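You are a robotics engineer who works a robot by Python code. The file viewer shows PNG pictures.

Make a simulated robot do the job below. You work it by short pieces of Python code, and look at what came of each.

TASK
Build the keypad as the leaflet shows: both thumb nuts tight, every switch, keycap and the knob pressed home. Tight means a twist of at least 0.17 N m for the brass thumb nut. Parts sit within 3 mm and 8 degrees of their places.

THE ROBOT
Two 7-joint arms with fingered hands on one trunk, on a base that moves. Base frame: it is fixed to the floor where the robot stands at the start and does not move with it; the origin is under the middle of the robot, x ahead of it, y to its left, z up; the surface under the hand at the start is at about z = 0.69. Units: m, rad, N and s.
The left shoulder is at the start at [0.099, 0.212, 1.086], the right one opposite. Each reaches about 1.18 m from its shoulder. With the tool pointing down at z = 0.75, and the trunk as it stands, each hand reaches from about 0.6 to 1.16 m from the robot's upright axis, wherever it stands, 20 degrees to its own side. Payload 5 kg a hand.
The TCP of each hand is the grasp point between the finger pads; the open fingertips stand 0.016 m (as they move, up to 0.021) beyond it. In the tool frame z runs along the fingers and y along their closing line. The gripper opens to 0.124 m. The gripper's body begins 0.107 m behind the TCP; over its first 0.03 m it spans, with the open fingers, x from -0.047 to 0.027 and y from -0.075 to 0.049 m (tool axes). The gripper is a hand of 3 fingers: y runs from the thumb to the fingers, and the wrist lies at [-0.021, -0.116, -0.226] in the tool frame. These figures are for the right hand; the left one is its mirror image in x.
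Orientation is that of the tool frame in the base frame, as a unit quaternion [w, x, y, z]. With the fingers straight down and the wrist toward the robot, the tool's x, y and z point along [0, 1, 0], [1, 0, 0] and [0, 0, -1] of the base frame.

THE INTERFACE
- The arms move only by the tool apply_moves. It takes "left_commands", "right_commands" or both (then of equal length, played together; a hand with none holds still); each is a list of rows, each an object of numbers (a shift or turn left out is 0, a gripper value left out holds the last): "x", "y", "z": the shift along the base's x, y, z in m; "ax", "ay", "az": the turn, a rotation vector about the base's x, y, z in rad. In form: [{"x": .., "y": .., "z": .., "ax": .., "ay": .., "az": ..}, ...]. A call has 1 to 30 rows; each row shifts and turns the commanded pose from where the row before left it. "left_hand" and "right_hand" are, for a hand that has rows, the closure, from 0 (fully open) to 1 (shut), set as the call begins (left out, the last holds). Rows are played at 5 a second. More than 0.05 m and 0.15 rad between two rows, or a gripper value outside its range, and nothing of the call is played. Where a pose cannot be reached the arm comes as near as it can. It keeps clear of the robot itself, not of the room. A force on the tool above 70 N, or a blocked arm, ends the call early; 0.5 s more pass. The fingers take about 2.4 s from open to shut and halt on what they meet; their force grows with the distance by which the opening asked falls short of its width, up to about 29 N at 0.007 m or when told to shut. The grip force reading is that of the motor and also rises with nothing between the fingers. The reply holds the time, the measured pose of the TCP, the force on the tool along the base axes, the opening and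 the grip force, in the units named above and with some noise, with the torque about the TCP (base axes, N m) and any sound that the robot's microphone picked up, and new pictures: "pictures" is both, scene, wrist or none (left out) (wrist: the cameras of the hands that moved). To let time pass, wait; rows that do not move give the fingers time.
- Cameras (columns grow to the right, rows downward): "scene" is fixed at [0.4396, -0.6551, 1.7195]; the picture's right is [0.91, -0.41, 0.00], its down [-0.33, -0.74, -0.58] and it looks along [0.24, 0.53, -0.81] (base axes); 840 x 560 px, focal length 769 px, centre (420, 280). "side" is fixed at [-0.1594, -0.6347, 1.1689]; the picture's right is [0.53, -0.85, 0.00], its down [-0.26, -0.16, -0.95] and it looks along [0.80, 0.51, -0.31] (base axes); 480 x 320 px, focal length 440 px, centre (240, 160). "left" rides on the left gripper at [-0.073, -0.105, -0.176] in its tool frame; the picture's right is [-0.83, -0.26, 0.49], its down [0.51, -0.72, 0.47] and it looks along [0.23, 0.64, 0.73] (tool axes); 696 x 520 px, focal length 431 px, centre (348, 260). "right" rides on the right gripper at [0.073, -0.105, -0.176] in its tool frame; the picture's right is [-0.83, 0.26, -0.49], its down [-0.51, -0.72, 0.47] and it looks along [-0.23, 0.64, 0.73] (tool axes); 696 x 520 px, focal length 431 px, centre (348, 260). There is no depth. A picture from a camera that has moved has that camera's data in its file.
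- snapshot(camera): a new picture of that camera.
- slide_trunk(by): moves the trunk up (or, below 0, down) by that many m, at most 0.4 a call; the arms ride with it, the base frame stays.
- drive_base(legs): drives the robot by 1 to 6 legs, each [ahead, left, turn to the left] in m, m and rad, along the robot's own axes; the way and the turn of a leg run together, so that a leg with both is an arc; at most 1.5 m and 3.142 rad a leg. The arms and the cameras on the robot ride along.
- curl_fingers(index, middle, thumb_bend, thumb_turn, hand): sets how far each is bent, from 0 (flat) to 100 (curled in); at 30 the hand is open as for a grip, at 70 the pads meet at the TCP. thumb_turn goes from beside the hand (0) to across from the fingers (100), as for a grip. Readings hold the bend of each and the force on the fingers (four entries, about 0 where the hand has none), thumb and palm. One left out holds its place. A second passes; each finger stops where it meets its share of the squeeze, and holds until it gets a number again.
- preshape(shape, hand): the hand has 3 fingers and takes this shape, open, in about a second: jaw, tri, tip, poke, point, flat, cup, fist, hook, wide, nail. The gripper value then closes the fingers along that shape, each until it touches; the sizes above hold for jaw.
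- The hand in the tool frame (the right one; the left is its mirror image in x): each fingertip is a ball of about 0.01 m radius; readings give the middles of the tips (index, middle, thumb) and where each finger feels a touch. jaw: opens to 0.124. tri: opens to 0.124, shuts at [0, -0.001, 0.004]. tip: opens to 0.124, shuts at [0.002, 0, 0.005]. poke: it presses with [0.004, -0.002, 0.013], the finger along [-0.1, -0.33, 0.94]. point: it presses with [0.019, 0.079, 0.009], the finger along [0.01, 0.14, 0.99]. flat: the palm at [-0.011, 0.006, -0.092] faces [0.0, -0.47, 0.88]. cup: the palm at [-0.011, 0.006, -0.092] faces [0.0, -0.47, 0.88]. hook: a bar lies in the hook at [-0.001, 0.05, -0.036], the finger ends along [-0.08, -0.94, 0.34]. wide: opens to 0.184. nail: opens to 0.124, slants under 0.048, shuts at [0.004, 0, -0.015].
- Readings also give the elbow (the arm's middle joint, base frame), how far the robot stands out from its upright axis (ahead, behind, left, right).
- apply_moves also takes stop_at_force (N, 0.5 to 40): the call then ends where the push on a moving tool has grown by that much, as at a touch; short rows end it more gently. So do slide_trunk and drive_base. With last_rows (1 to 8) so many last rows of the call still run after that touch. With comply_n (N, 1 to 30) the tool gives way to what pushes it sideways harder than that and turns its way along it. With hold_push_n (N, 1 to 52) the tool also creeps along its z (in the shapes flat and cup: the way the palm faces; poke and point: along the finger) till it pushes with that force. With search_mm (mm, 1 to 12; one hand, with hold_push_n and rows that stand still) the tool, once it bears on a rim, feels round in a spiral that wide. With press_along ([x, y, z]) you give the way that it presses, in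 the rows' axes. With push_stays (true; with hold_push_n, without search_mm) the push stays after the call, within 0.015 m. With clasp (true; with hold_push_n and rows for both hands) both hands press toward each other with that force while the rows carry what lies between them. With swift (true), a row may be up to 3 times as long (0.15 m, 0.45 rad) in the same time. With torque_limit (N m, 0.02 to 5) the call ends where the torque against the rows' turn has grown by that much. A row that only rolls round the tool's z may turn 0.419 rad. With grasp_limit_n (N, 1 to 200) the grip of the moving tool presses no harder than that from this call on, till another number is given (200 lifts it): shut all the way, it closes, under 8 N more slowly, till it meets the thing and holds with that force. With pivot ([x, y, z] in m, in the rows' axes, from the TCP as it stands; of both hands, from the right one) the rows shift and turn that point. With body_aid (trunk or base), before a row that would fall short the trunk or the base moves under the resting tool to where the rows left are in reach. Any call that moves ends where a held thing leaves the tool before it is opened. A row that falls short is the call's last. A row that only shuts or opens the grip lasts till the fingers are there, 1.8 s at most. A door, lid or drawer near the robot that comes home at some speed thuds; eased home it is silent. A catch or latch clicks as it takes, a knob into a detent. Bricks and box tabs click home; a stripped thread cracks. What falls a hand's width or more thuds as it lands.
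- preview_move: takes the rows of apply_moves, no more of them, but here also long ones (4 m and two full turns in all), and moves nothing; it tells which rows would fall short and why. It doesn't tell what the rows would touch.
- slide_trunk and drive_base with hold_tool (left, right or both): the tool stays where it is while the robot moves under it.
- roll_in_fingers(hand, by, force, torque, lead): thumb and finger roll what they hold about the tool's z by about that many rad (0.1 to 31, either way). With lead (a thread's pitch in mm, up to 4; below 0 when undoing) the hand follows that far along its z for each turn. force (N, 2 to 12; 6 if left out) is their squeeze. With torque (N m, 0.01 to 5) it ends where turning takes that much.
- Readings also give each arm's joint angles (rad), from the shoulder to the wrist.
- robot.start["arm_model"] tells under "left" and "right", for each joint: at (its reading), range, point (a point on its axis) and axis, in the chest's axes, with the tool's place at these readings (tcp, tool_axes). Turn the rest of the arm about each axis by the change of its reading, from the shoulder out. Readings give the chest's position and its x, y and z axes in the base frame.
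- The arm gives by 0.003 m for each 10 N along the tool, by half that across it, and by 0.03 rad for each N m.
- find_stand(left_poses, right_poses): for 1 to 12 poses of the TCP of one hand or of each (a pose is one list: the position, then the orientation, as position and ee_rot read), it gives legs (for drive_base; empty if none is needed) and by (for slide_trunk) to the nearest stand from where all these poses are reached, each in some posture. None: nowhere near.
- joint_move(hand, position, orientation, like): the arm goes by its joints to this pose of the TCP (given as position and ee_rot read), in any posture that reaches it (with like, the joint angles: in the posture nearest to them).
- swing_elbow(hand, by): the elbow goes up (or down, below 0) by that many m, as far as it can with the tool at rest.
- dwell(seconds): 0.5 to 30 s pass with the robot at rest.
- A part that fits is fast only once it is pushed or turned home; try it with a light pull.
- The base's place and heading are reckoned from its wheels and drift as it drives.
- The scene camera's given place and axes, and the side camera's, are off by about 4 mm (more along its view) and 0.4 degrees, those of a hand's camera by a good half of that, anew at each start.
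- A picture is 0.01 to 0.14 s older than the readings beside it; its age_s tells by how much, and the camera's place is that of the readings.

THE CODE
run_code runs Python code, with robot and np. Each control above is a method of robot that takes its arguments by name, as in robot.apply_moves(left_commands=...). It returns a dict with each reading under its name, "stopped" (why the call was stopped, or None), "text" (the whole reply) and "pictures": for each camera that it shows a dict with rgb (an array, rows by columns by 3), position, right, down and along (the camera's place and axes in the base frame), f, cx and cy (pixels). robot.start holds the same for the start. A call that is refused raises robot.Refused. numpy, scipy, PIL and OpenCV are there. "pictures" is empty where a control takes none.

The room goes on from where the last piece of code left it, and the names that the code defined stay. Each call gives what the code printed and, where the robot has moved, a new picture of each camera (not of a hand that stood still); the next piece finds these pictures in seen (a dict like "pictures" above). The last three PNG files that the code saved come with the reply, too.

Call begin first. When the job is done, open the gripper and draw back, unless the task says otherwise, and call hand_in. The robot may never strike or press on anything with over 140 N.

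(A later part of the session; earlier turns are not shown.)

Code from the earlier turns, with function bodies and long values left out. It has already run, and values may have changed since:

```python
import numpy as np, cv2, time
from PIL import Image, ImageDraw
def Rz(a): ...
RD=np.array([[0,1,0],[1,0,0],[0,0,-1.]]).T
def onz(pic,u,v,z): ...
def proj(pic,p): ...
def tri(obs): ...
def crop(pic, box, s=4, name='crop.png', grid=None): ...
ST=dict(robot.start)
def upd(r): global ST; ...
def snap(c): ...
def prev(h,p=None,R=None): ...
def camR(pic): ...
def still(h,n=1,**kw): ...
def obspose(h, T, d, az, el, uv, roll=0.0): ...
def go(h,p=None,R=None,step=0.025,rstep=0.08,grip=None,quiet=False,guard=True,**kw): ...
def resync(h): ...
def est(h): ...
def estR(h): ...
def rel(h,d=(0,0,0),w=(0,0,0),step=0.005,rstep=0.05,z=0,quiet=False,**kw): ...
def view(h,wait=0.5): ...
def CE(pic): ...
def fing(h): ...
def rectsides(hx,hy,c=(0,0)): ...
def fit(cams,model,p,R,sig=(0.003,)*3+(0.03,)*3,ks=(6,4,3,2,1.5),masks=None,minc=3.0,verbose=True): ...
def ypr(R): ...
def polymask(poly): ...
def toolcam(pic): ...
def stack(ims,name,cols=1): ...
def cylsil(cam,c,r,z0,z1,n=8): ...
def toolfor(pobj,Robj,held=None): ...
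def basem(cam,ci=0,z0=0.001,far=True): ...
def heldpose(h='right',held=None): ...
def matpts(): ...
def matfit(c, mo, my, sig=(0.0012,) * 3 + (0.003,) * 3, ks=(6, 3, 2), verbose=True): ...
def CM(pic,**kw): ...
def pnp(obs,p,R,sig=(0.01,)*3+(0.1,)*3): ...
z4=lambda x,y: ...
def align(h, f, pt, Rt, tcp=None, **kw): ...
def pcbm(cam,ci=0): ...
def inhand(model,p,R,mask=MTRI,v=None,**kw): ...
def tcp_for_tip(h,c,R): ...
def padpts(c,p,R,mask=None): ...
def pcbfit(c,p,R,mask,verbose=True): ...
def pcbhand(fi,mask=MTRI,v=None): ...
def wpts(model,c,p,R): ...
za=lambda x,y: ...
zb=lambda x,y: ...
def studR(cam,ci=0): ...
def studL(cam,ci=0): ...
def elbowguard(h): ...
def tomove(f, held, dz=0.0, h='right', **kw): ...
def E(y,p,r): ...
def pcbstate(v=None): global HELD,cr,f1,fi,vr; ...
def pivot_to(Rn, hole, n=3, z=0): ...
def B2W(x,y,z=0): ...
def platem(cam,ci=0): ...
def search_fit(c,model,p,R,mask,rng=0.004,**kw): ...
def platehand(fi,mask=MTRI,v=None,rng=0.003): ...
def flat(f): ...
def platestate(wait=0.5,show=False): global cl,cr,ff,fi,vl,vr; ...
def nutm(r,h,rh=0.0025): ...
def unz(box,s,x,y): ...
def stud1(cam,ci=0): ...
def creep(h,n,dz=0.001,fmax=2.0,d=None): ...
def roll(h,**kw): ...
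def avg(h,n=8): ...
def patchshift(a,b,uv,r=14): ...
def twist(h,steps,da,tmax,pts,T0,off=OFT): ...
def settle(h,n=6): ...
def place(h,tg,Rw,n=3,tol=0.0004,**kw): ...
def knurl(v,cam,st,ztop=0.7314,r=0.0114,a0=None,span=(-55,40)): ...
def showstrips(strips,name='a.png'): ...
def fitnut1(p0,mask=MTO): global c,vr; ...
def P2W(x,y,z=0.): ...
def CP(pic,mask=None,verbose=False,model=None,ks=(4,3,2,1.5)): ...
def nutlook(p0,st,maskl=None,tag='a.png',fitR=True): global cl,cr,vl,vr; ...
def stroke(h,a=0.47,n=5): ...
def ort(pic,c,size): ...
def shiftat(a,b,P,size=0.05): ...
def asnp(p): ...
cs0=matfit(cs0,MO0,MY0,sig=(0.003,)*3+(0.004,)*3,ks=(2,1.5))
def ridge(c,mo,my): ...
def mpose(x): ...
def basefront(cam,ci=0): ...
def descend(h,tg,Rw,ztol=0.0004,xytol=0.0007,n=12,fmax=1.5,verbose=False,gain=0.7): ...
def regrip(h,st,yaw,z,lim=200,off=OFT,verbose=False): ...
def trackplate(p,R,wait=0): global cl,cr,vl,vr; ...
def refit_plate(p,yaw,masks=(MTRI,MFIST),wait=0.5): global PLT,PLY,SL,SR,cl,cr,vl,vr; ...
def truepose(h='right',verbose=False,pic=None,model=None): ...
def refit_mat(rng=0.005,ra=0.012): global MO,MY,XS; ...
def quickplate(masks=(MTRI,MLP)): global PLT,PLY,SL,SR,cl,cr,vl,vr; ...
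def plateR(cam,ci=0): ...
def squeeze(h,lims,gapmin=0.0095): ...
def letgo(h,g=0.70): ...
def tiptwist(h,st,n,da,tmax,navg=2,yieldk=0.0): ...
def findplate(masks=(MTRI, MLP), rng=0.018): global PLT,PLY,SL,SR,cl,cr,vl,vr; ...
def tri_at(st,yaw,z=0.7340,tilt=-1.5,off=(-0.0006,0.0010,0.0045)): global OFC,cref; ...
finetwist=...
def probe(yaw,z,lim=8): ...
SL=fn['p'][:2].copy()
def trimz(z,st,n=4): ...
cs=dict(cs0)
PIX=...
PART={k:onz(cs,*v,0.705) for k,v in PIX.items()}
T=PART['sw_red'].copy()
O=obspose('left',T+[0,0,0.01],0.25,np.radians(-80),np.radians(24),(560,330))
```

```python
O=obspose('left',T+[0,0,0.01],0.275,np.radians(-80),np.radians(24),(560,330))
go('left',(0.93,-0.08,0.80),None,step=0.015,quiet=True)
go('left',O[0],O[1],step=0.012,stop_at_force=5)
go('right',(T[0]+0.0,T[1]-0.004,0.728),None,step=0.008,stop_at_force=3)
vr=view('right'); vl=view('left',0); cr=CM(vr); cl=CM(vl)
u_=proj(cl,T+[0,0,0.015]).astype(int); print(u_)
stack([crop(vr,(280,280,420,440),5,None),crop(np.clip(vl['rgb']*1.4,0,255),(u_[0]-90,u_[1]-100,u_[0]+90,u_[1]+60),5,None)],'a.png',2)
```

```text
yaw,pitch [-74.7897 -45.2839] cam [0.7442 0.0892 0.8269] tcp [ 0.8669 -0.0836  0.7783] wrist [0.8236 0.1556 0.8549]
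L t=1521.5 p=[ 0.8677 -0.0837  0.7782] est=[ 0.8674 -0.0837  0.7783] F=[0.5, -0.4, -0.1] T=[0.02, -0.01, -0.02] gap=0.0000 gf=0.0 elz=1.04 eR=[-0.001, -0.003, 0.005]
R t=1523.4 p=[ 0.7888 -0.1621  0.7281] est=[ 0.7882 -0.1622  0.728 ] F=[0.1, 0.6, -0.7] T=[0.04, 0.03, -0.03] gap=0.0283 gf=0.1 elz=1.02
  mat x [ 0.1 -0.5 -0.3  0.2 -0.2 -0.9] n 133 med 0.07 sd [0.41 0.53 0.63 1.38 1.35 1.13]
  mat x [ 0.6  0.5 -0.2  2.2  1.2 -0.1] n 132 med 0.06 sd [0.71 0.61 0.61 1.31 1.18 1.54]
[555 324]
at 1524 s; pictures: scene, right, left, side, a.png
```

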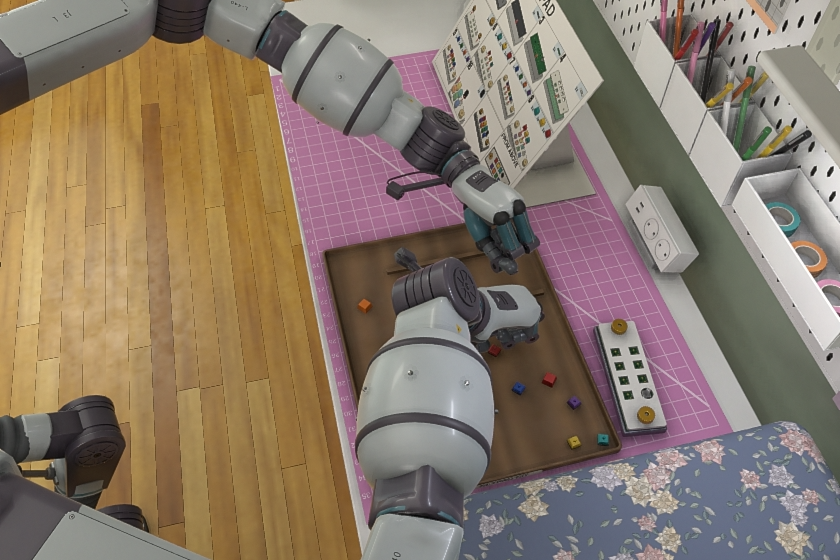

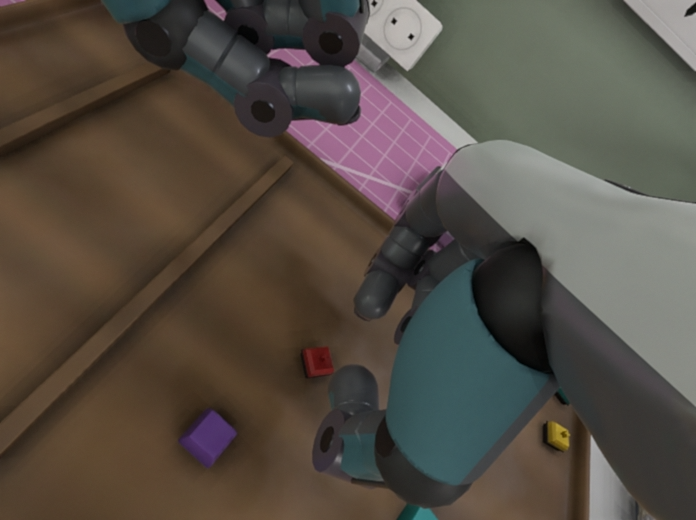

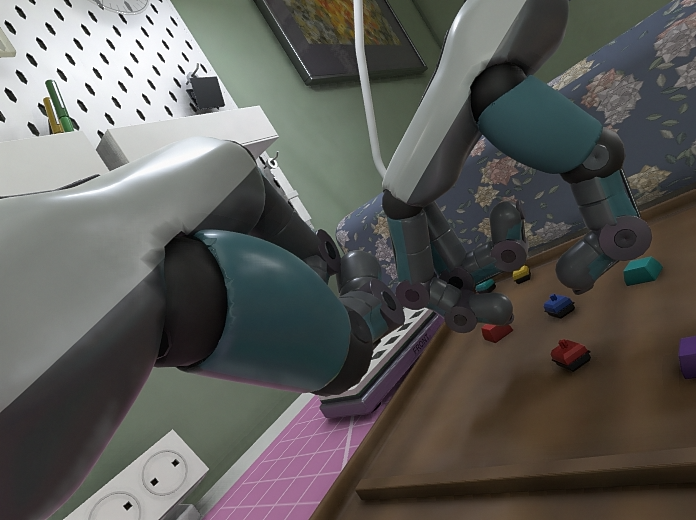

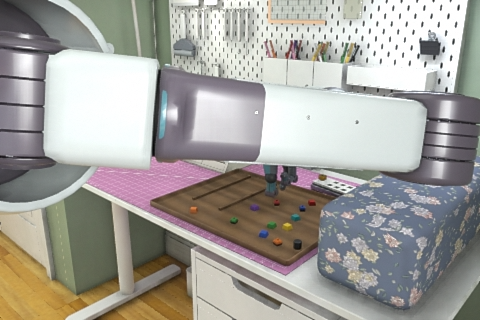

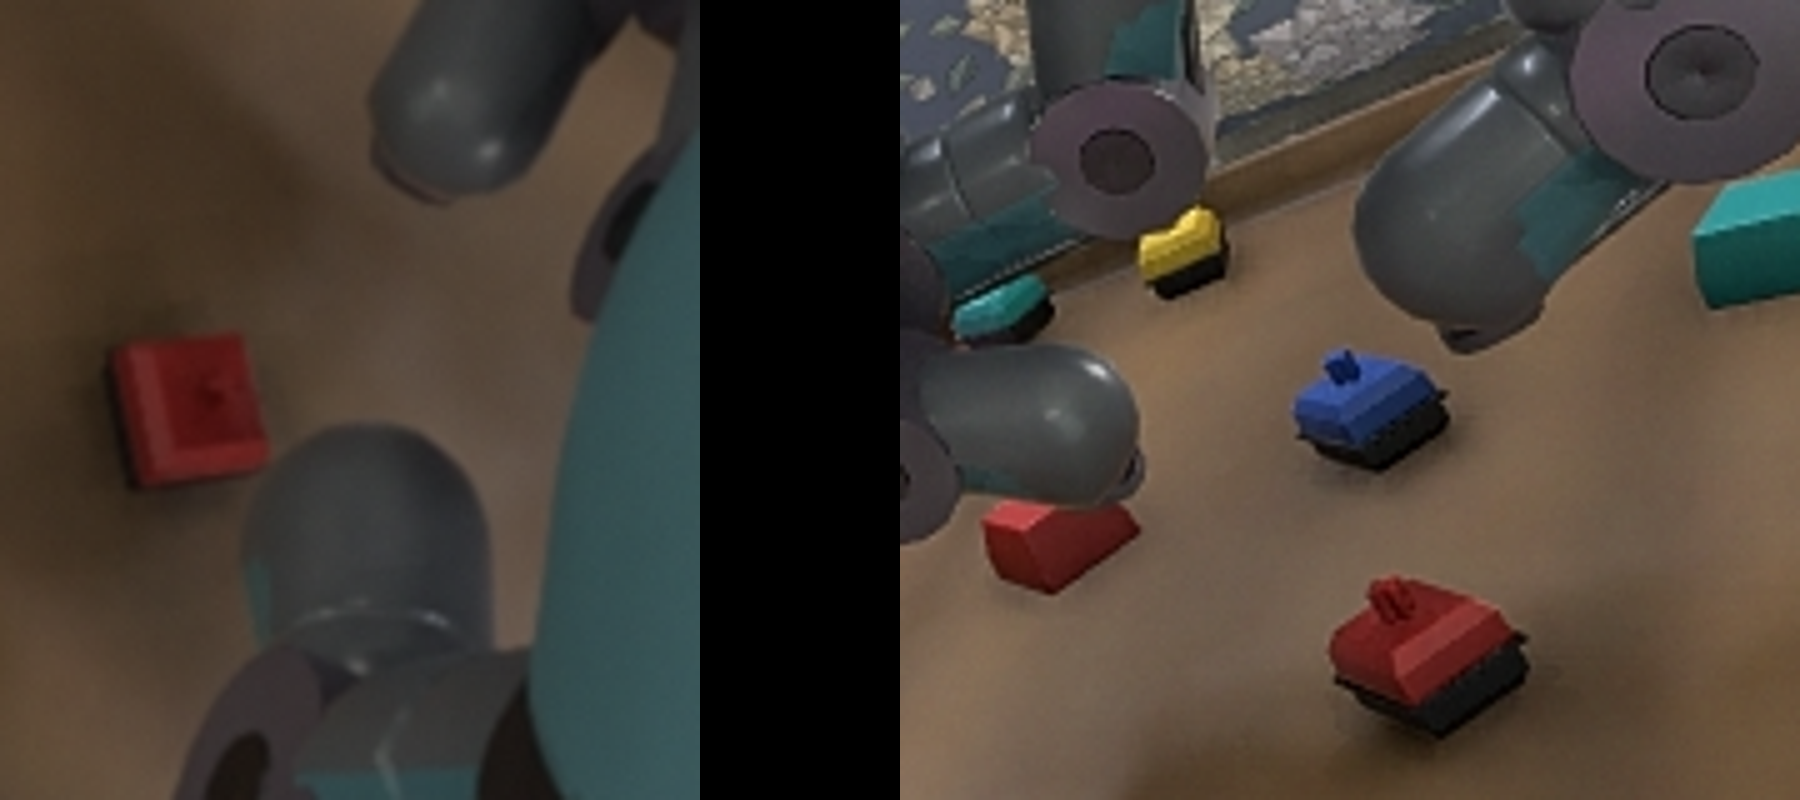

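```python
def upright(c,P,half=(0.03,0.025),s=14,gain=1.0,name=None,pts=(),grid=False):
    # virtual camera at the same place, aimed at P with no roll; s px per mm at P
    P=np.asarray(P,float); a=P-c['position']; D=np.linalg.norm(a); a/=D
    r=np.cross(a,[0,0,1.]); r/=np.linalg.norm(r); d=np.cross(a,r)
    W=int(2*half[0]*1000*s); H=int(2*half[1]*1000*s)
    v=dict(position=c['position'],right=r,down=d,along=a,f=s*1000*D,cx=W/2,cy=H/2)
    jj,ii=np.meshgrid(np.arange(W),np.arange(H)); Q=P+((jj-W/2)/s/1000)[...,None]*r+((ii-H/2)/s/1000)[...,None]*d
    uv=proj(c,Q).astype(np.float32); img=cv2.remap(np.asarray(c['rgb']),uv[...,0],uv[...,1],cv2.INTER_CUBIC)
    img=(255*np.clip(img/255.*gain,0,1)**0.8).astype(np.uint8); v['rgb']=img; im=Image.fromarray(img); dr=ImageDraw.Draw(im)
    for k,e in enumerate(pts):
        for x,y in np.atleast_2d(proj(v,e)): dr.rectangle([x-.8,y-.8,x+.8,y+.8],fill=[(255,255,0),(0,255,255),(255,0,255)][k%3])
    v['im']=im
    if name: im.save(name)
    return v
Pst,e=tri([(cr,*unz((280,280),5,218,385)),(cl,*unz((u_[0]-90,u_[1]-100),5,1385-900,584))]); print('stem top',Pst,e)
ur=upright(cr,Pst-[0,0,0.006],(0.015,0.015),28,1.6); ul=upright(cl,Pst-[0,0,0.006],(0.015,0.015),28,1.8)
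stack([ur['im'],ul['im']],'a.png',2)
p,R,_,_=truepose('right',pic=vr) if False else (None,)*4
ct=toolcam(vr); Rt=camR(cr)@camR(ct).T; pt=cr['position']-Rt@ct['position']; print(pt,est('right'))
tips=np.array(ST['right_fingertips'])@Rt.T+pt
fl=upright(cl,pt+Rt@[0.004,0,-0.015],(0.05,0.035),12,1.6,pts=[tips,[pt]]); fr=upright(cr,pt+Rt@[0.004,0,-0.015],(0.035,0.035),12,1.6,pts=[tips,[pt]])
stack([fl['im'],fr['im']],'b.png',2)
```

```text
stem top [ 0.7885 -0.1549  0.7116] [array([ 0.2582, -0.4209]), array([0.4997, 0.0607])]
[ 0.7878 -0.1633  0.7281] [ 0.7882 -0.1622  0.728 ]
at 1524 s; pictures: a.png, b.png
```

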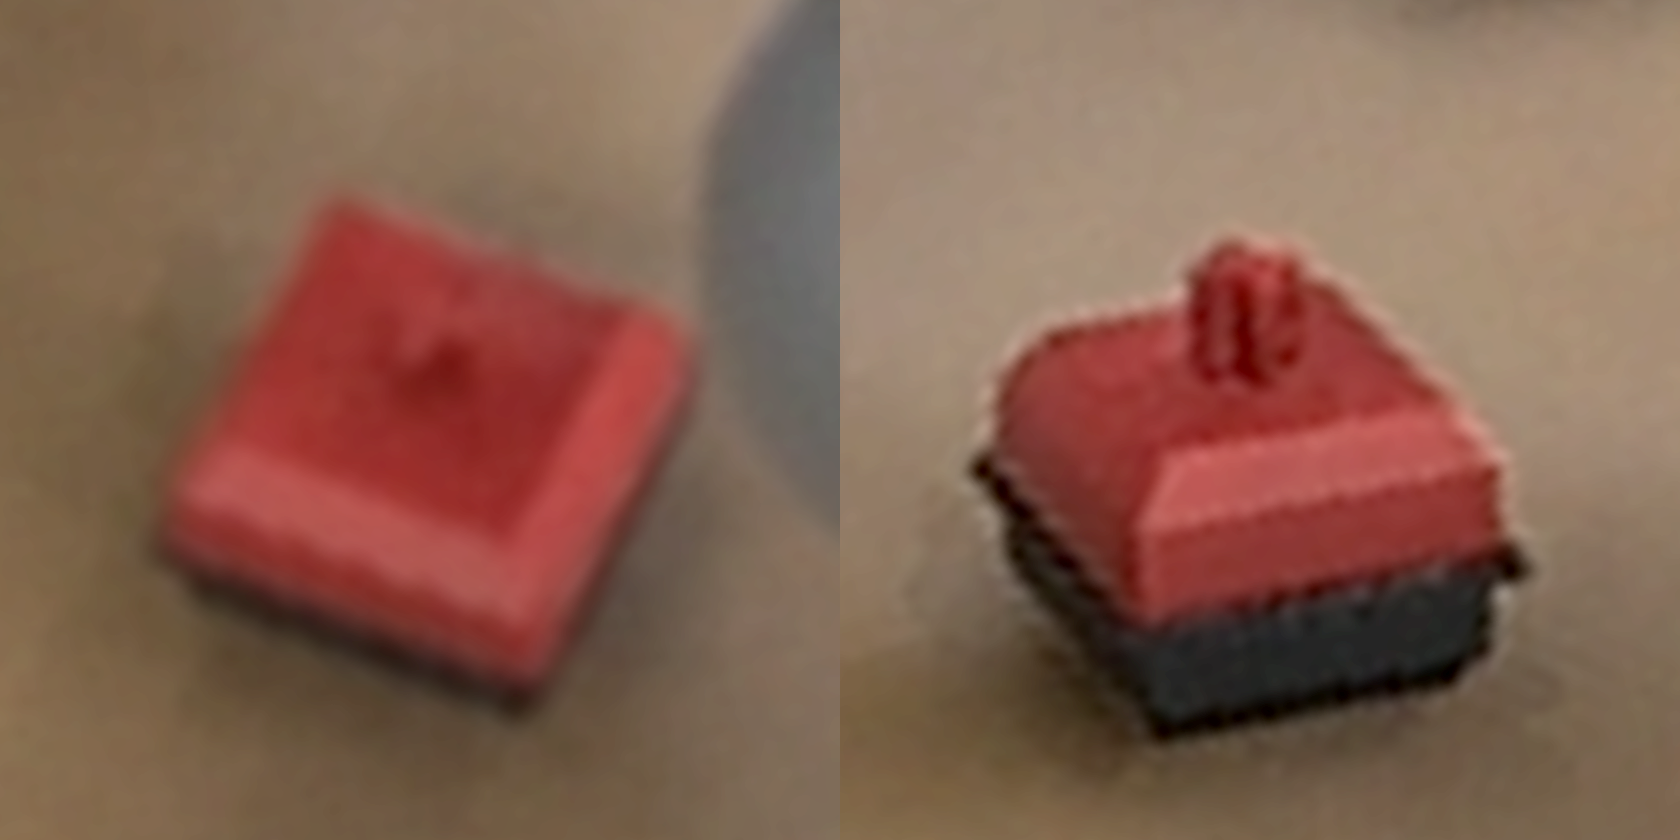

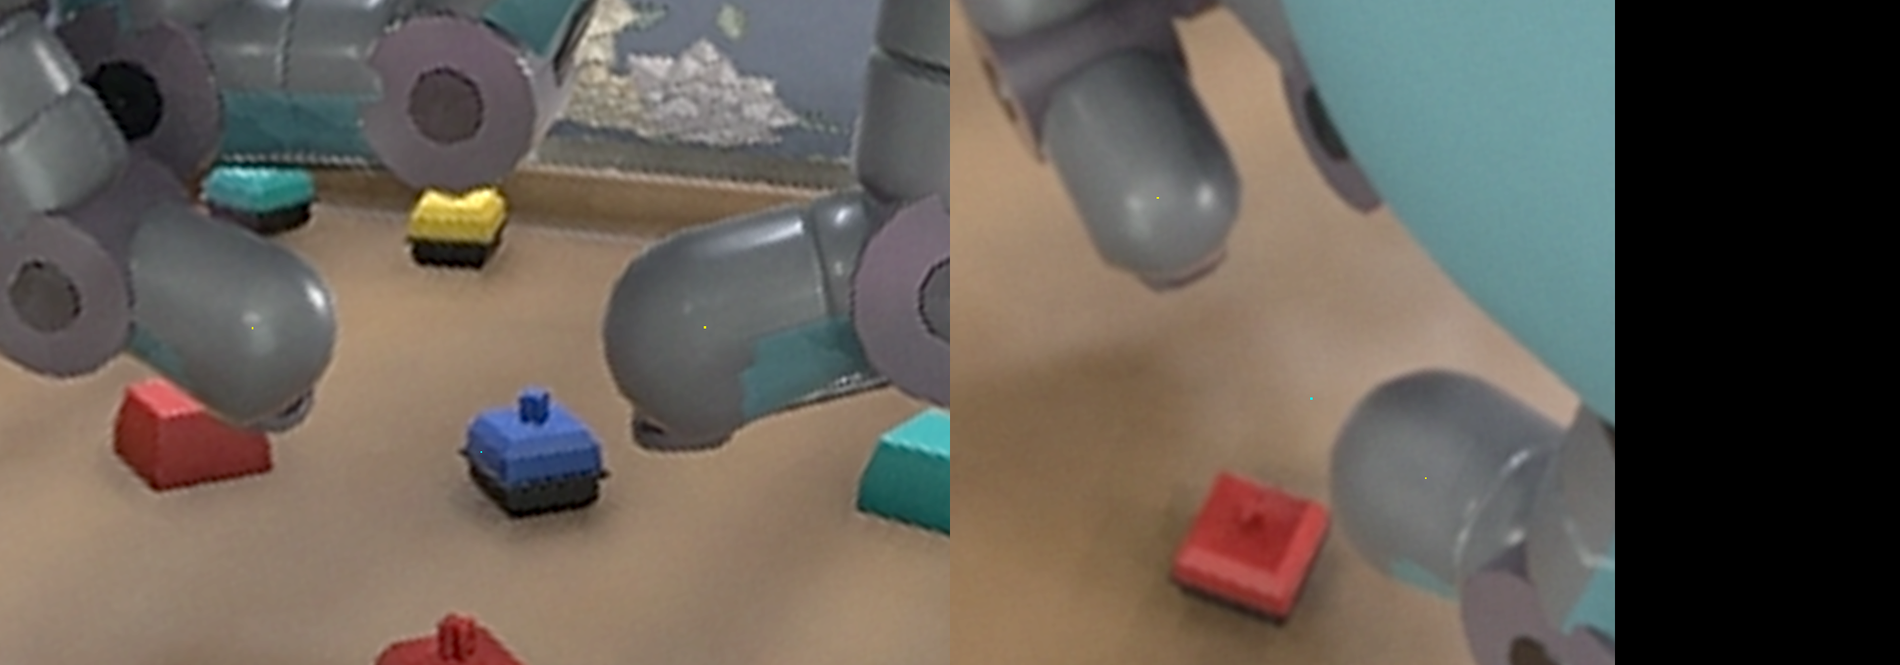

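```python
C_={'top':(((225,450),(330,458)),((522,548),(600,408))),'skirt top':(((175,490),(300,530)),((545,615),(655,468))),'skirt bot':(((165,535),(305,625)),((530,690),(660,550))),'bottom':(((190,595),(320,742)),((520,718),(615,680)))}
for k,(a,b) in C_.items():
    Pa,ea=tri([(ur,*a[0]),(ul,*a[1])]); Pb,eb=tri([(ur,*b[0]),(ul,*b[1])])
    d=Pb-Pa; print(k,Pa,Pb,'w %.1f'%(np.linalg.norm(d)*1000),'dir %.1f'%np.degrees(np.arctan2(d[1],d[0])),np.round(ea,0).tolist(),np.round(eb,0).tolist())
print(tri([(ur,430,310),(ul,405,258)]))
for nm,a,b in [('index nail',(215,282),(305,412)),('index centre',(207,198),(250,333)),('thumb centre',(476,468),(705,335))]:
    P,e=tri([(fr,*a),(fl,*b)]); print(nm,Rt.T@(P-pt),np.round(e,0).tolist())
print(ST['right_fingertips'])
```

```text
top [ 0.7903 -0.1478  0.7074] [ 0.7818 -0.1547  0.7067] w 11.0 dir -141.1 [[-1.0, -1.0], [1.0, 1.0]] [[-2.0, -5.0], [5.0, 3.0]]
skirt top [ 0.791  -0.1461  0.7054] [ 0.7799 -0.1545  0.7046] w 14.0 dir -142.7 [[-1.0, -3.0], [3.0, 2.0]] [[-1.0, -1.0], [1.0, 1.0]]
skirt bot [ 0.791  -0.1457  0.702 ] [ 0.7792 -0.1534  0.7018] w 14.1 dir -146.8 [[2.0, 5.0], [-5.0, -3.0]] [[-4.0, -9.0], [8.0, 5.0]]
bottom [ 0.7908 -0.1465  0.697 ] [ 0.781  -0.1543  0.696 ] w 12.5 dir -141.4 [[4.0, 9.0], [-8.0, -5.0]] [[-2.0, -5.0], [5.0, 3.0]]
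(array([ 0.7891, -0.1556,  0.7116]), [array([-0.9313, -2.0836]), array([1.8895, 1.2277])])
index nail [ 0.0102  0.023  -0.0158] [[-4.0, -8.0], [8.0, 6.0]]
index centre [ 0.0079  0.0279 -0.0213] [[-7.0, -13.0], [12.0, 10.0]]
thumb centre [ 0.0063 -0.0101 -0.023 ] [[-7.0, -13.0], [12.0, 8.0]]
[[0.0043, 0.0241, -0.0141], [-0.0131, -0.0033, -0.0574], [0.0035, -0.0241, -0.0169]]
at 1524 s; pictures: none, as the robot has not moved
```

```python
from scipy.spatial import ConvexHull
def levels(L): return np.array([[sx*w/2,sy*w/2,h] for h,w in L for sx,sy in ((1,1),(-1,1),(-1,-1),(1,-1))])
def hullsegs(V,cam,ds=0.001):
    a=V.mean(0)-cam; a/=np.linalg.norm(a); r=np.cross(a,[0.3,0.2,1.]); r/=np.linalg.norm(r); d=np.cross(a,r)
    Q=V-cam; uv=np.stack([Q@r,Q@d],1)/(Q@a)[:,None]; H=ConvexHull(uv).vertices
    return [(V[H[i]],V[H[(i+1)%len(H)]]) for i in range(len(H))]
def sg(a,b,ds=0.0009):
    L=np.linalg.norm(b-a); n=max(1,int(L/ds-0.5)); t=((np.arange(n)+0.5)/n*(L-0.001)+0.0005)[:,None]/L if L>0.0012 else np.array([[0.5]])
    return np.hstack([a+(b-a)*t,np.tile((b-a)/L,(len(t),1))])
SWD=dict(hb=0.0058,hs=0.0088,ht=0.0110,ws=0.0140,wt=0.0110,wb=0.0125)
def swm(cam,ci=0,D=SWD):
    # origin: middle of the foot
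    V=levels([(D['hb'],D['ws']),(D['hs'],D['ws']),(D['ht'],D['wt'])]); out=[sg(a,b) for a,b in hullsegs(V,cam)]
    for a,b,n in rectsides(D['wb']/2,D['wb']/2):
        v=cam[:2]-a
        if v@n>0.22*abs(cam[2]): out.append(sg(np.array([*a,0]),np.array([*b,0])))
    M=np.vstack(out)
    # drop points hidden behind the stem
    keep=np.ones(len(M),bool)
    for t in np.linspace(0,0.008,9):
        u=cam-M[:,:3]; u/=np.linalg.norm(u,axis=1)[:,None]; Q=M[:,:3]+u*t*1.5
        keep&=~((np.hypot(Q[:,0],Q[:,1])<0.0028)&(Q[:,2]>D['ht'])&(Q[:,2]<0.016))
    return [M[keep]]
ZF=0.6962
f=fit([cr,cl],swm,(0.7888,-0.1553,ZF),Rz(np.radians(38)),sig=(0.002,0.002,0.002,0.003,0.003,0.1),ks=(3,2,1.5,1.2))
f1=fit([cr],swm,(0.7888,-0.1553,ZF),Rz(np.radians(35)),sig=(0.002,0.002,1e-5,1e-5,1e-5,0.1),ks=(3,2,1.5,1.2))
def show2(cams,model,p,R,name='a.png',half=(0.017,0.016),s=24,gain=1.6,extra=(),dz=0.007):
    ims=[upright(c,p+[0,0,dz],half,s,gain,pts=[wpts(model,c,p,R),*extra])['im'] for c in cams]
    if name: stack(ims,name,len(ims))
    return ims
show2([cr,cl],swm,f['p'],f['R']); FS=f
```

```text
fit p [ 0.7889 -0.1557  0.6963] ypr [34.25  0.01 -0.01] dx [  0.1  -0.4   0.1  -0.2   0.  -65.4] inl 125/157 med 0.21 sd [ 0.1   0.12  0.11  2.97  2.97 14.96]
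  fit p [ 0.7888 -0.1556  0.6962] ypr [34.4  0.  -0. ] dx [  0.   -0.3   0.   -0.   -0.  -10.5] inl 76/77 med 0.20 sd [ 0.09  0.1   0.01  0.01  0.01 17.03]
at 1524 s; pictures: a.png
```

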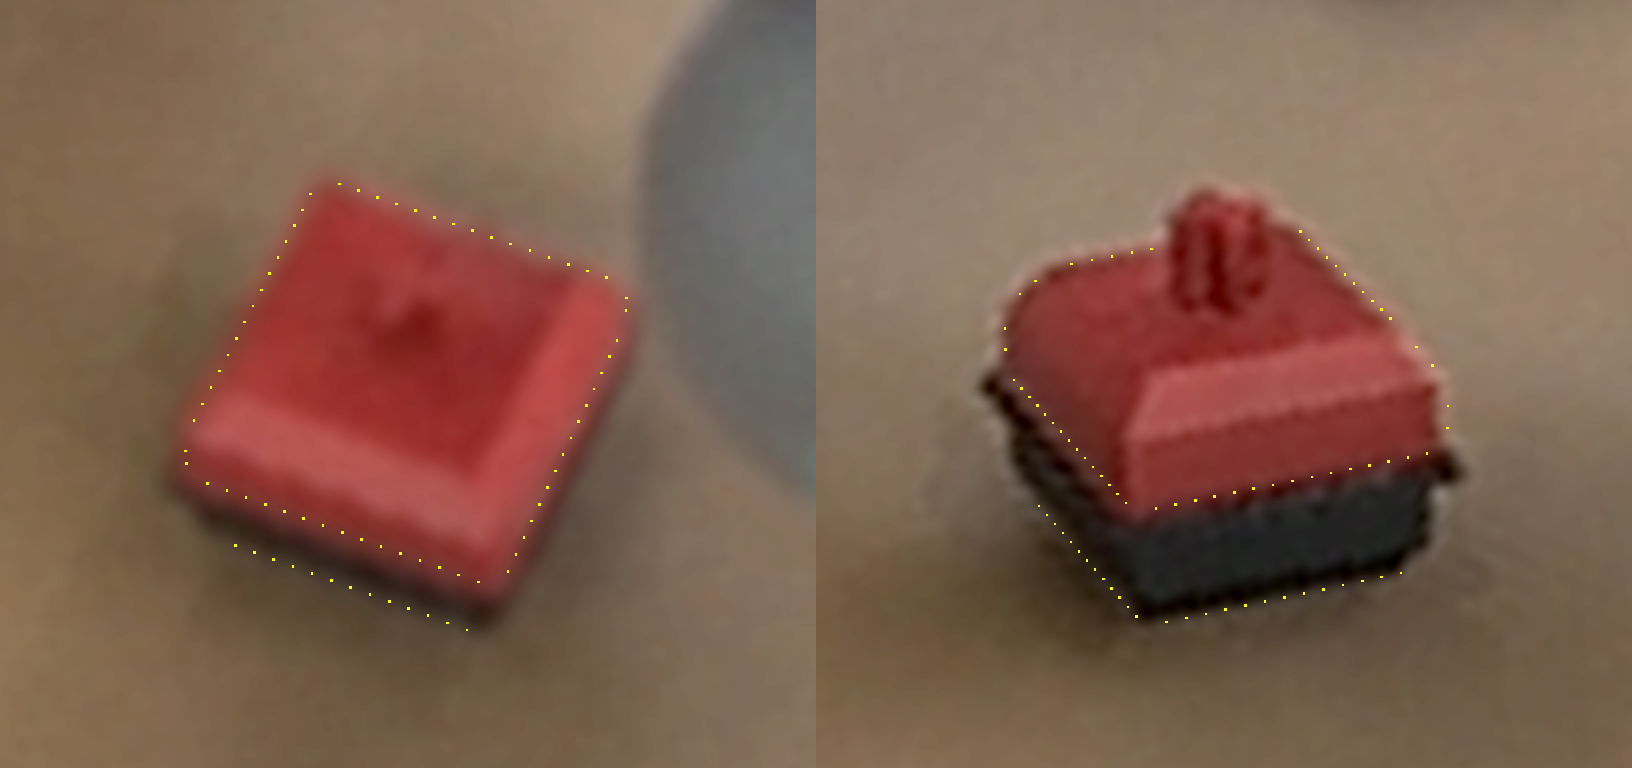

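```python
import time
print(SWD, FS['p'], ypr(FS['R']))
for c in ('scene','left','right'):
    p=snap(c); Image.fromarray(np.asarray(p['rgb'])).save(f'{c}.png')
print({k:v for k,v in ST.items() if k.startswith('right')})
```

```text
{'hb': 0.0058, 'hs': 0.0088, 'ht': 0.011, 'ws': 0.014, 'wt': 0.011, 'wb': 0.0125} [ 0.7889 -0.1557  0.6963] [34.2527  0.0061 -0.007 ]
{'right_position': [0.7888, -0.162, 0.7282], 'right_ee_rot': [0.001, 0.708, 0.707, 0.003], 'right_wrist_force': [-0.1, -0.1, -0.2], 'right_ft_torque': [0.0, 0.0, -0.01], 'right_finger_gap': 0.0283, 'right_grasp_force': 0.1, 'right_shape': 'nail', 'right_bend': [71.0, 93.0, 50.0, 100.0], 'right_finger forces': [0.0, 0.1, 0.0, 0.0, 0.1, 0.0], 'right_fingertips': [[0.0043, 0.0241, -0.0141], [-0.0131, -0.0033, -0.0574], [0.0035, -0.0241, -0.0169]], 'right_joint angles': [2.011, 0.859, -1.616, 1.916, 0.771, -1.162, 1.246], 'right_elbow': [0.4318, -0.5483, 1.0198], 'right_mean force': [-0.4, 0.32, 0.2], "right joints allow a turn about the tool's z of": [1.92, -3.84], 'right hand out of reach, approached as far as the arm can': 'row 1', 'right_touch': [[0.0079, 0.0102, 0.0059], [-0.0085, 0.0085, 0.0045], [0.001, -0.0084, 0.0038]]}
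at 1524 s; pictures: scene.png, left.png, right.png
```

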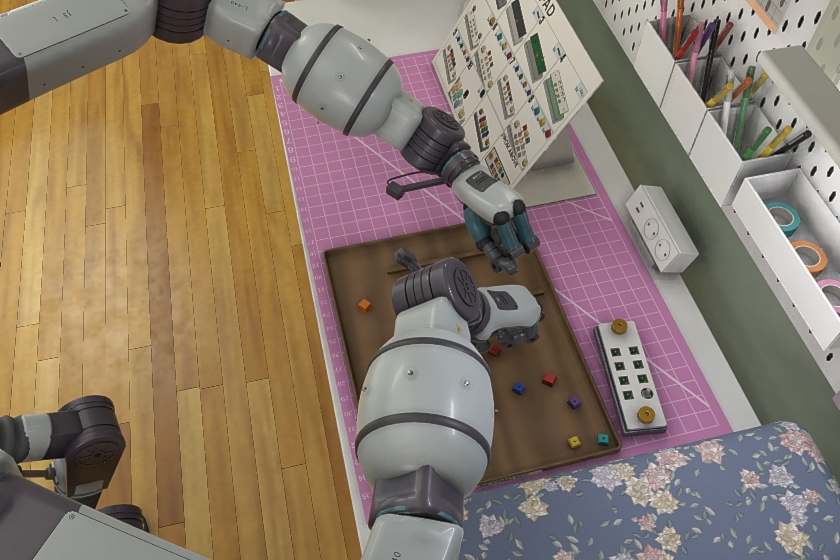

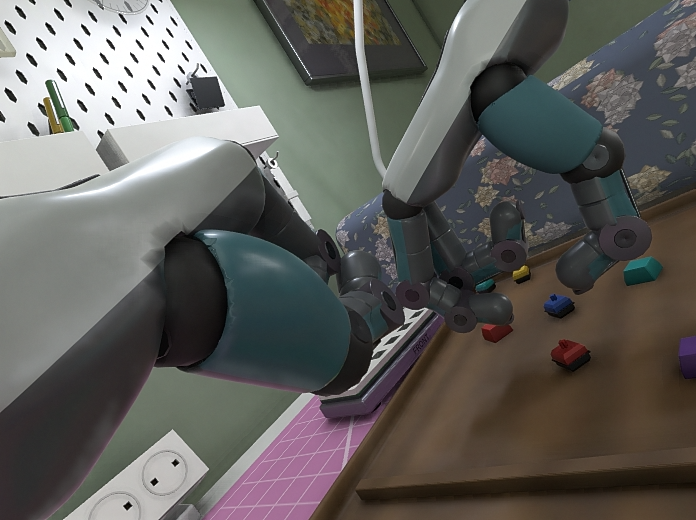

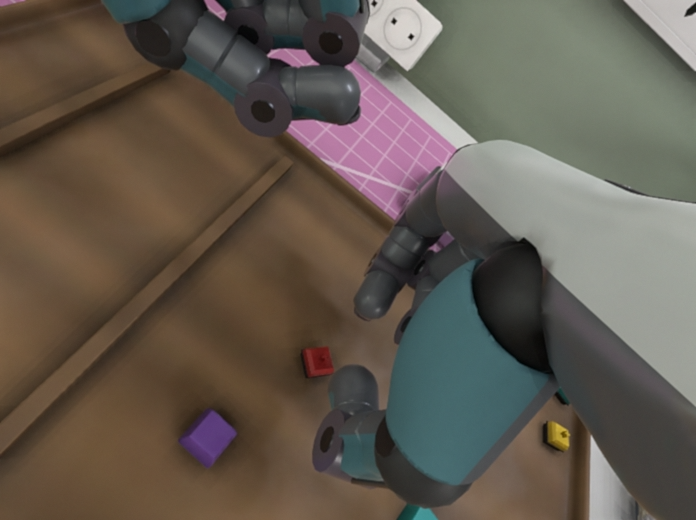

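```python
deg=np.radians
rel('left',(0.0,0.035,0.012),step=0.012)
PC=np.array([0.004,0.0,0.0])   # pinch centre in the tool frame (xy)
def tcp_for(p,R,z): 
    q=np.array([p[0],p[1],0.])-R@PC; q[2]=z; return q
Rg=Rz(deg(34.3))@RD
go('right',tcp_for(FS['p'],Rg,0.722),Rg,step=0.01,rstep=0.06,stop_at_force=4)
vr=view('right'); vl=view('left',0); cr=CE(vr); cl=CE(vl)
f=fit([cr],swm,FS['p'],FS['R'],sig=(0.003,0.003,0.0002,0.002,0.002,0.1))
f2=fit([cl],swm,FS['p'],FS['R'],sig=(0.003,0.003,0.0002,0.002,0.002,0.1))
ims=[upright(c,g['p']+[0,0,0.015],(0.04,0.03),11,1.5,pts=[wpts(swm,c,g['p'],g['R'])])['im'] for c,g in ((cr,f),(cl,f2))]
stack(ims,'a.png',2); fing('right')
```

```text
L t=1525.1 p=[ 0.8684 -0.048   0.7917] est=[ 0.8678 -0.0484  0.7909] F=[0.1, -0.1, -0.1] T=[-0.03, 0.0, 0.0] gap=0.0000 gf=0.0 elz=1.04
R t=1528.2 p=[ 0.7924 -0.1597  0.7217] est=[ 0.7916 -0.1595  0.7216] F=[-0.3, -0.8, 0.0] T=[-0.01, 0.01, -0.02] gap=0.0283 gf=0.0 elz=1.04 eR=[-0.003, 0.004, 0.005]
  fit p [ 0.7898 -0.1549  0.6963] ypr [33.24  0.   -0.  ] dx [  0.9   0.8   0.    0.1  -0.  -17.6] inl 68/90 med 0.19 sd [ 0.16  0.09  0.2   2.    2.   18.39]
  fit p [ 0.7893 -0.1529  0.6963] ypr [33.48  0.01 -0.01] dx [  0.4   2.7  -0.   -0.1   0.1 -13.4] inl 67/80 med 0.17 sd [ 0.15  0.42  0.2   1.99  2.   29.04]
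  tips [[0.0043, 0.0241, -0.0141], [-0.0131, -0.0033, -0.0574], [0.0035, -0.0241, -0.0169]] forces [0.1, 0.0, 0.0, 0.0, 0.0, 0.1] gap 0.0283 gf 0.1
at 1529 s; pictures: scene, right, left, side, a.png
```

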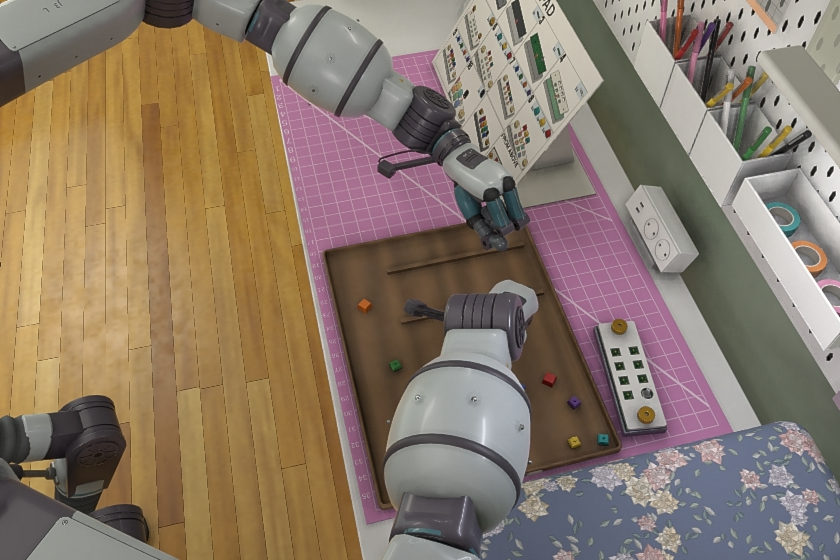

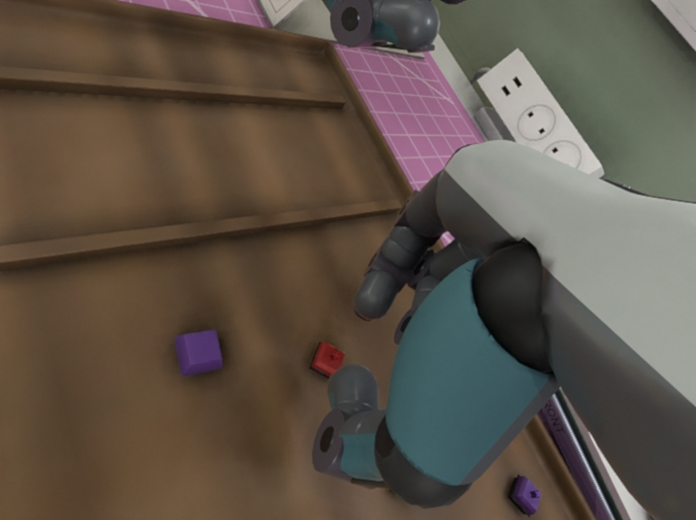

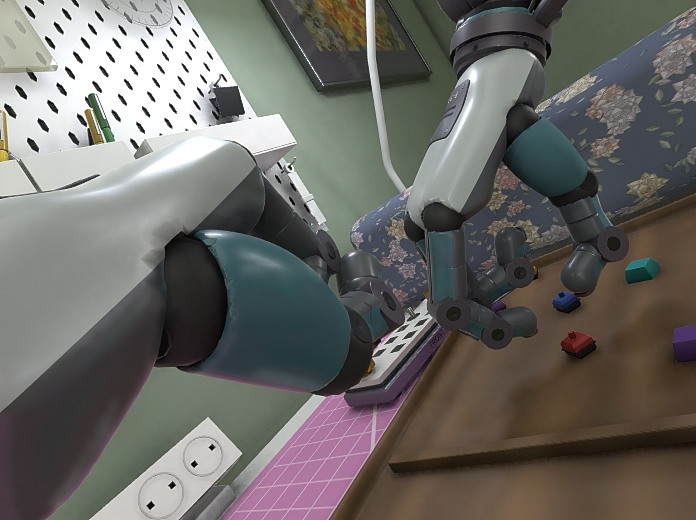

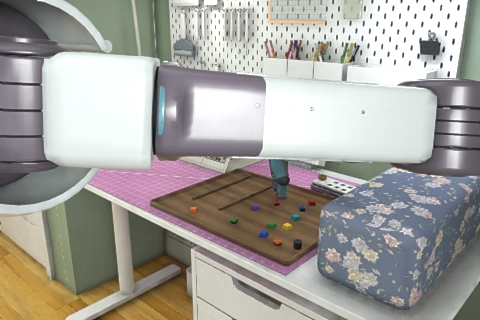

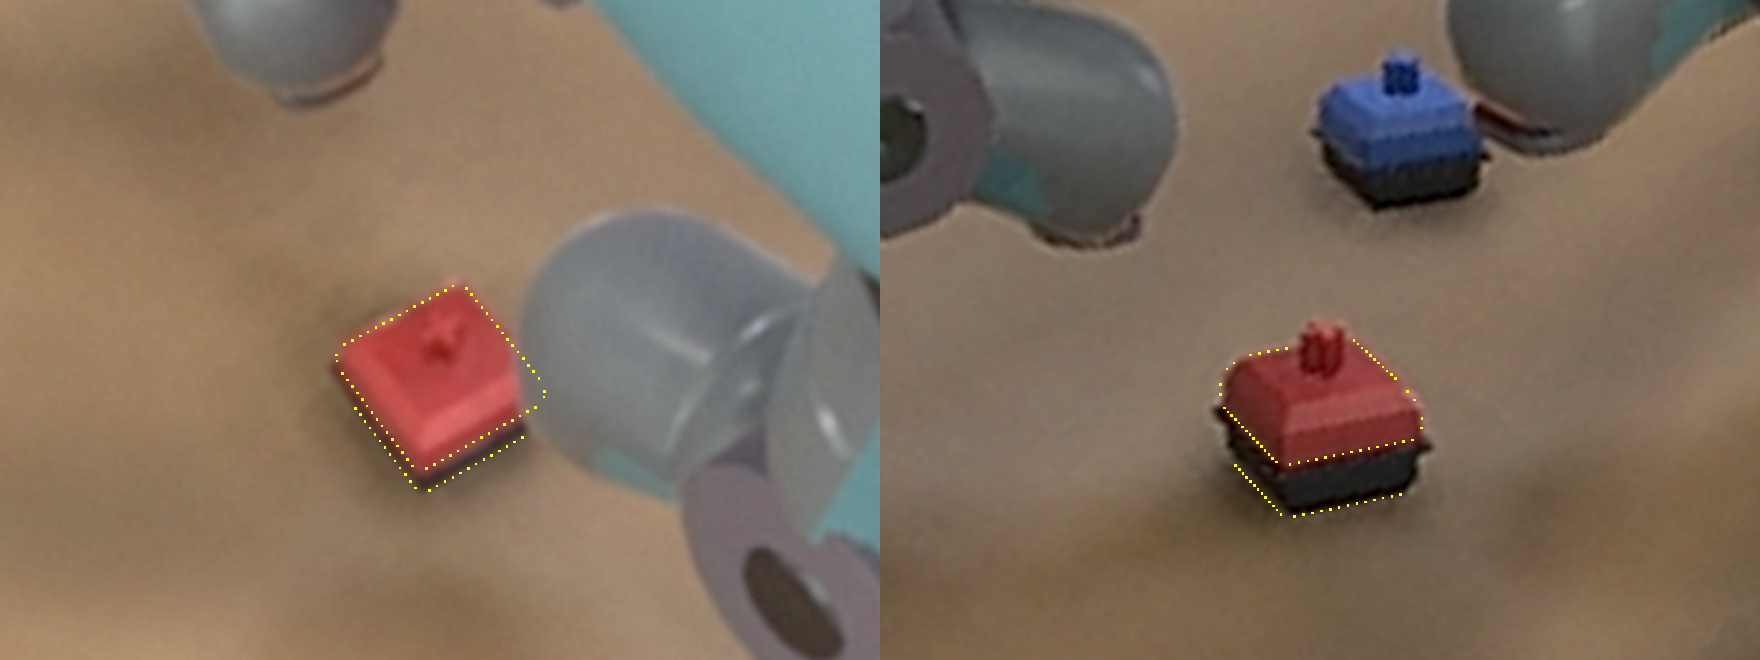

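```python
FS=f
print(cl['position'])
az=np.arctan2(*(np.array([0.79,-0.17])-cl['position'][:2])[::-1]); print(np.degrees(az))
Rs=Rz(deg(12))@RD
go('right',(0.79,-0.165,cl['position'][2]-0.012),Rs,step=0.015,rstep=0.06,stop_at_force=4)
def sideview(vl,h='right',x0=0.004,half=(0.085,0.05),s=6,zc=-0.025,gain=1.5):
    c=CE(vl); p=est(h); R=estR(h); W=int(2*half[0]*1000*s); H=int(2*half[1]*1000*s)
    jj,ii=np.meshgrid(np.arange(W),np.arange(H))
    Q=np.stack([x0+0*jj,(W/2-jj)/s/1000,zc+(ii-H/2)/s/1000],-1)@R.T+p
    uv=proj(c,Q).astype(np.float32); a=cv2.remap(np.asarray(c['rgb']),uv[...,0],uv[...,1],cv2.INTER_CUBIC)
    a=(255*np.clip(a/255.*gain,0,1)**0.8).astype(np.uint8); im=Image.fromarray(a); d=ImageDraw.Draw(im)
    for y in range(-80,81,10):
        for z in range(-70,31,10):
            j=W/2-y*s; i=H/2+(z-zc*1000)*s; d.line([(j-2,i),(j+2,i)],fill=(255,255,0)); d.line([(j,i-2),(j,i+2)],fill=(255,255,0))
        d.text((W/2-y*s,2),str(y),fill=(255,255,0))
    for z in range(-70,31,10): d.text((2,H/2+(z-zc*1000)*s),str(z),fill=(255,255,0))
    for t in np.array(ST[h+'_fingertips'])[[0,2]]:
        j=W/2-t[1]*1000*s; i=H/2+(t[2]-zc)*1000*s; d.ellipse([j-10*s,i-10*s,j+10*s,i+10*s],outline=(255,0,255))
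    return im
ims=[]
for g in (0.80,0.89):
    still('right',4,grip=g); v=view('left'); ims.append(sideview(v,half=(0.075,0.045))); fing('right')
upd(robot.preshape(shape='tip',hand='right'))
for g in (0.80,0.89):
    still('right',10,grip=g); v=view('left'); ims.append(sideview(v,half=(0.075,0.045))); fing('right')
stack(ims,'a.png',2)
```

```text
[0.7436 0.1247 0.8407]
-81.05615672124809
R t=1533.4 p=[ 0.7885 -0.1638  0.8297] est=[ 0.7889 -0.1641  0.8294] F=[-0.3, 0.7, -0.4] T=[0.01, 0.0, 0.02] gap=0.0283 gf=0.1 elz=1.08 eR=[0.005, 0.003, 0.0]
  tips [[0.0045, 0.0224, -0.0145], [-0.0131, -0.0033, -0.0574], [0.0035, -0.0229, -0.016]] forces [0.1, 0.0, 0.1, 0.0, 0.0, 0.0] gap 0.0256 gf 0.0
  tips [[0.0057, 0.0163, -0.0152], [-0.0131, -0.0033, -0.0574], [0.0026, -0.018, -0.0176]] forces [0.1, 0.0, 0.1, 0.0, 0.1, 0.0] gap 0.0131 gf 0.0
  tips [[0.0023, 0.0227, 0.0054], [-0.0134, -0.0045, -0.0564], [-0.0007, -0.0233, 0.0042]] forces [0.0, 0.0, 0.1, 0.0, 0.0, 0.0] gap 0.0227 gf 0.0
  tips [[0.0025, 0.0171, 0.0047], [-0.0128, -0.0036, -0.0559], [0.0, -0.0177, 0.0025]] forces [0.0, 0.0, 0.1, 0.0, 0.0, 0.0] gap 0.0148 gf 0.1
at 1546 s; pictures: scene, right, side, a.png
```

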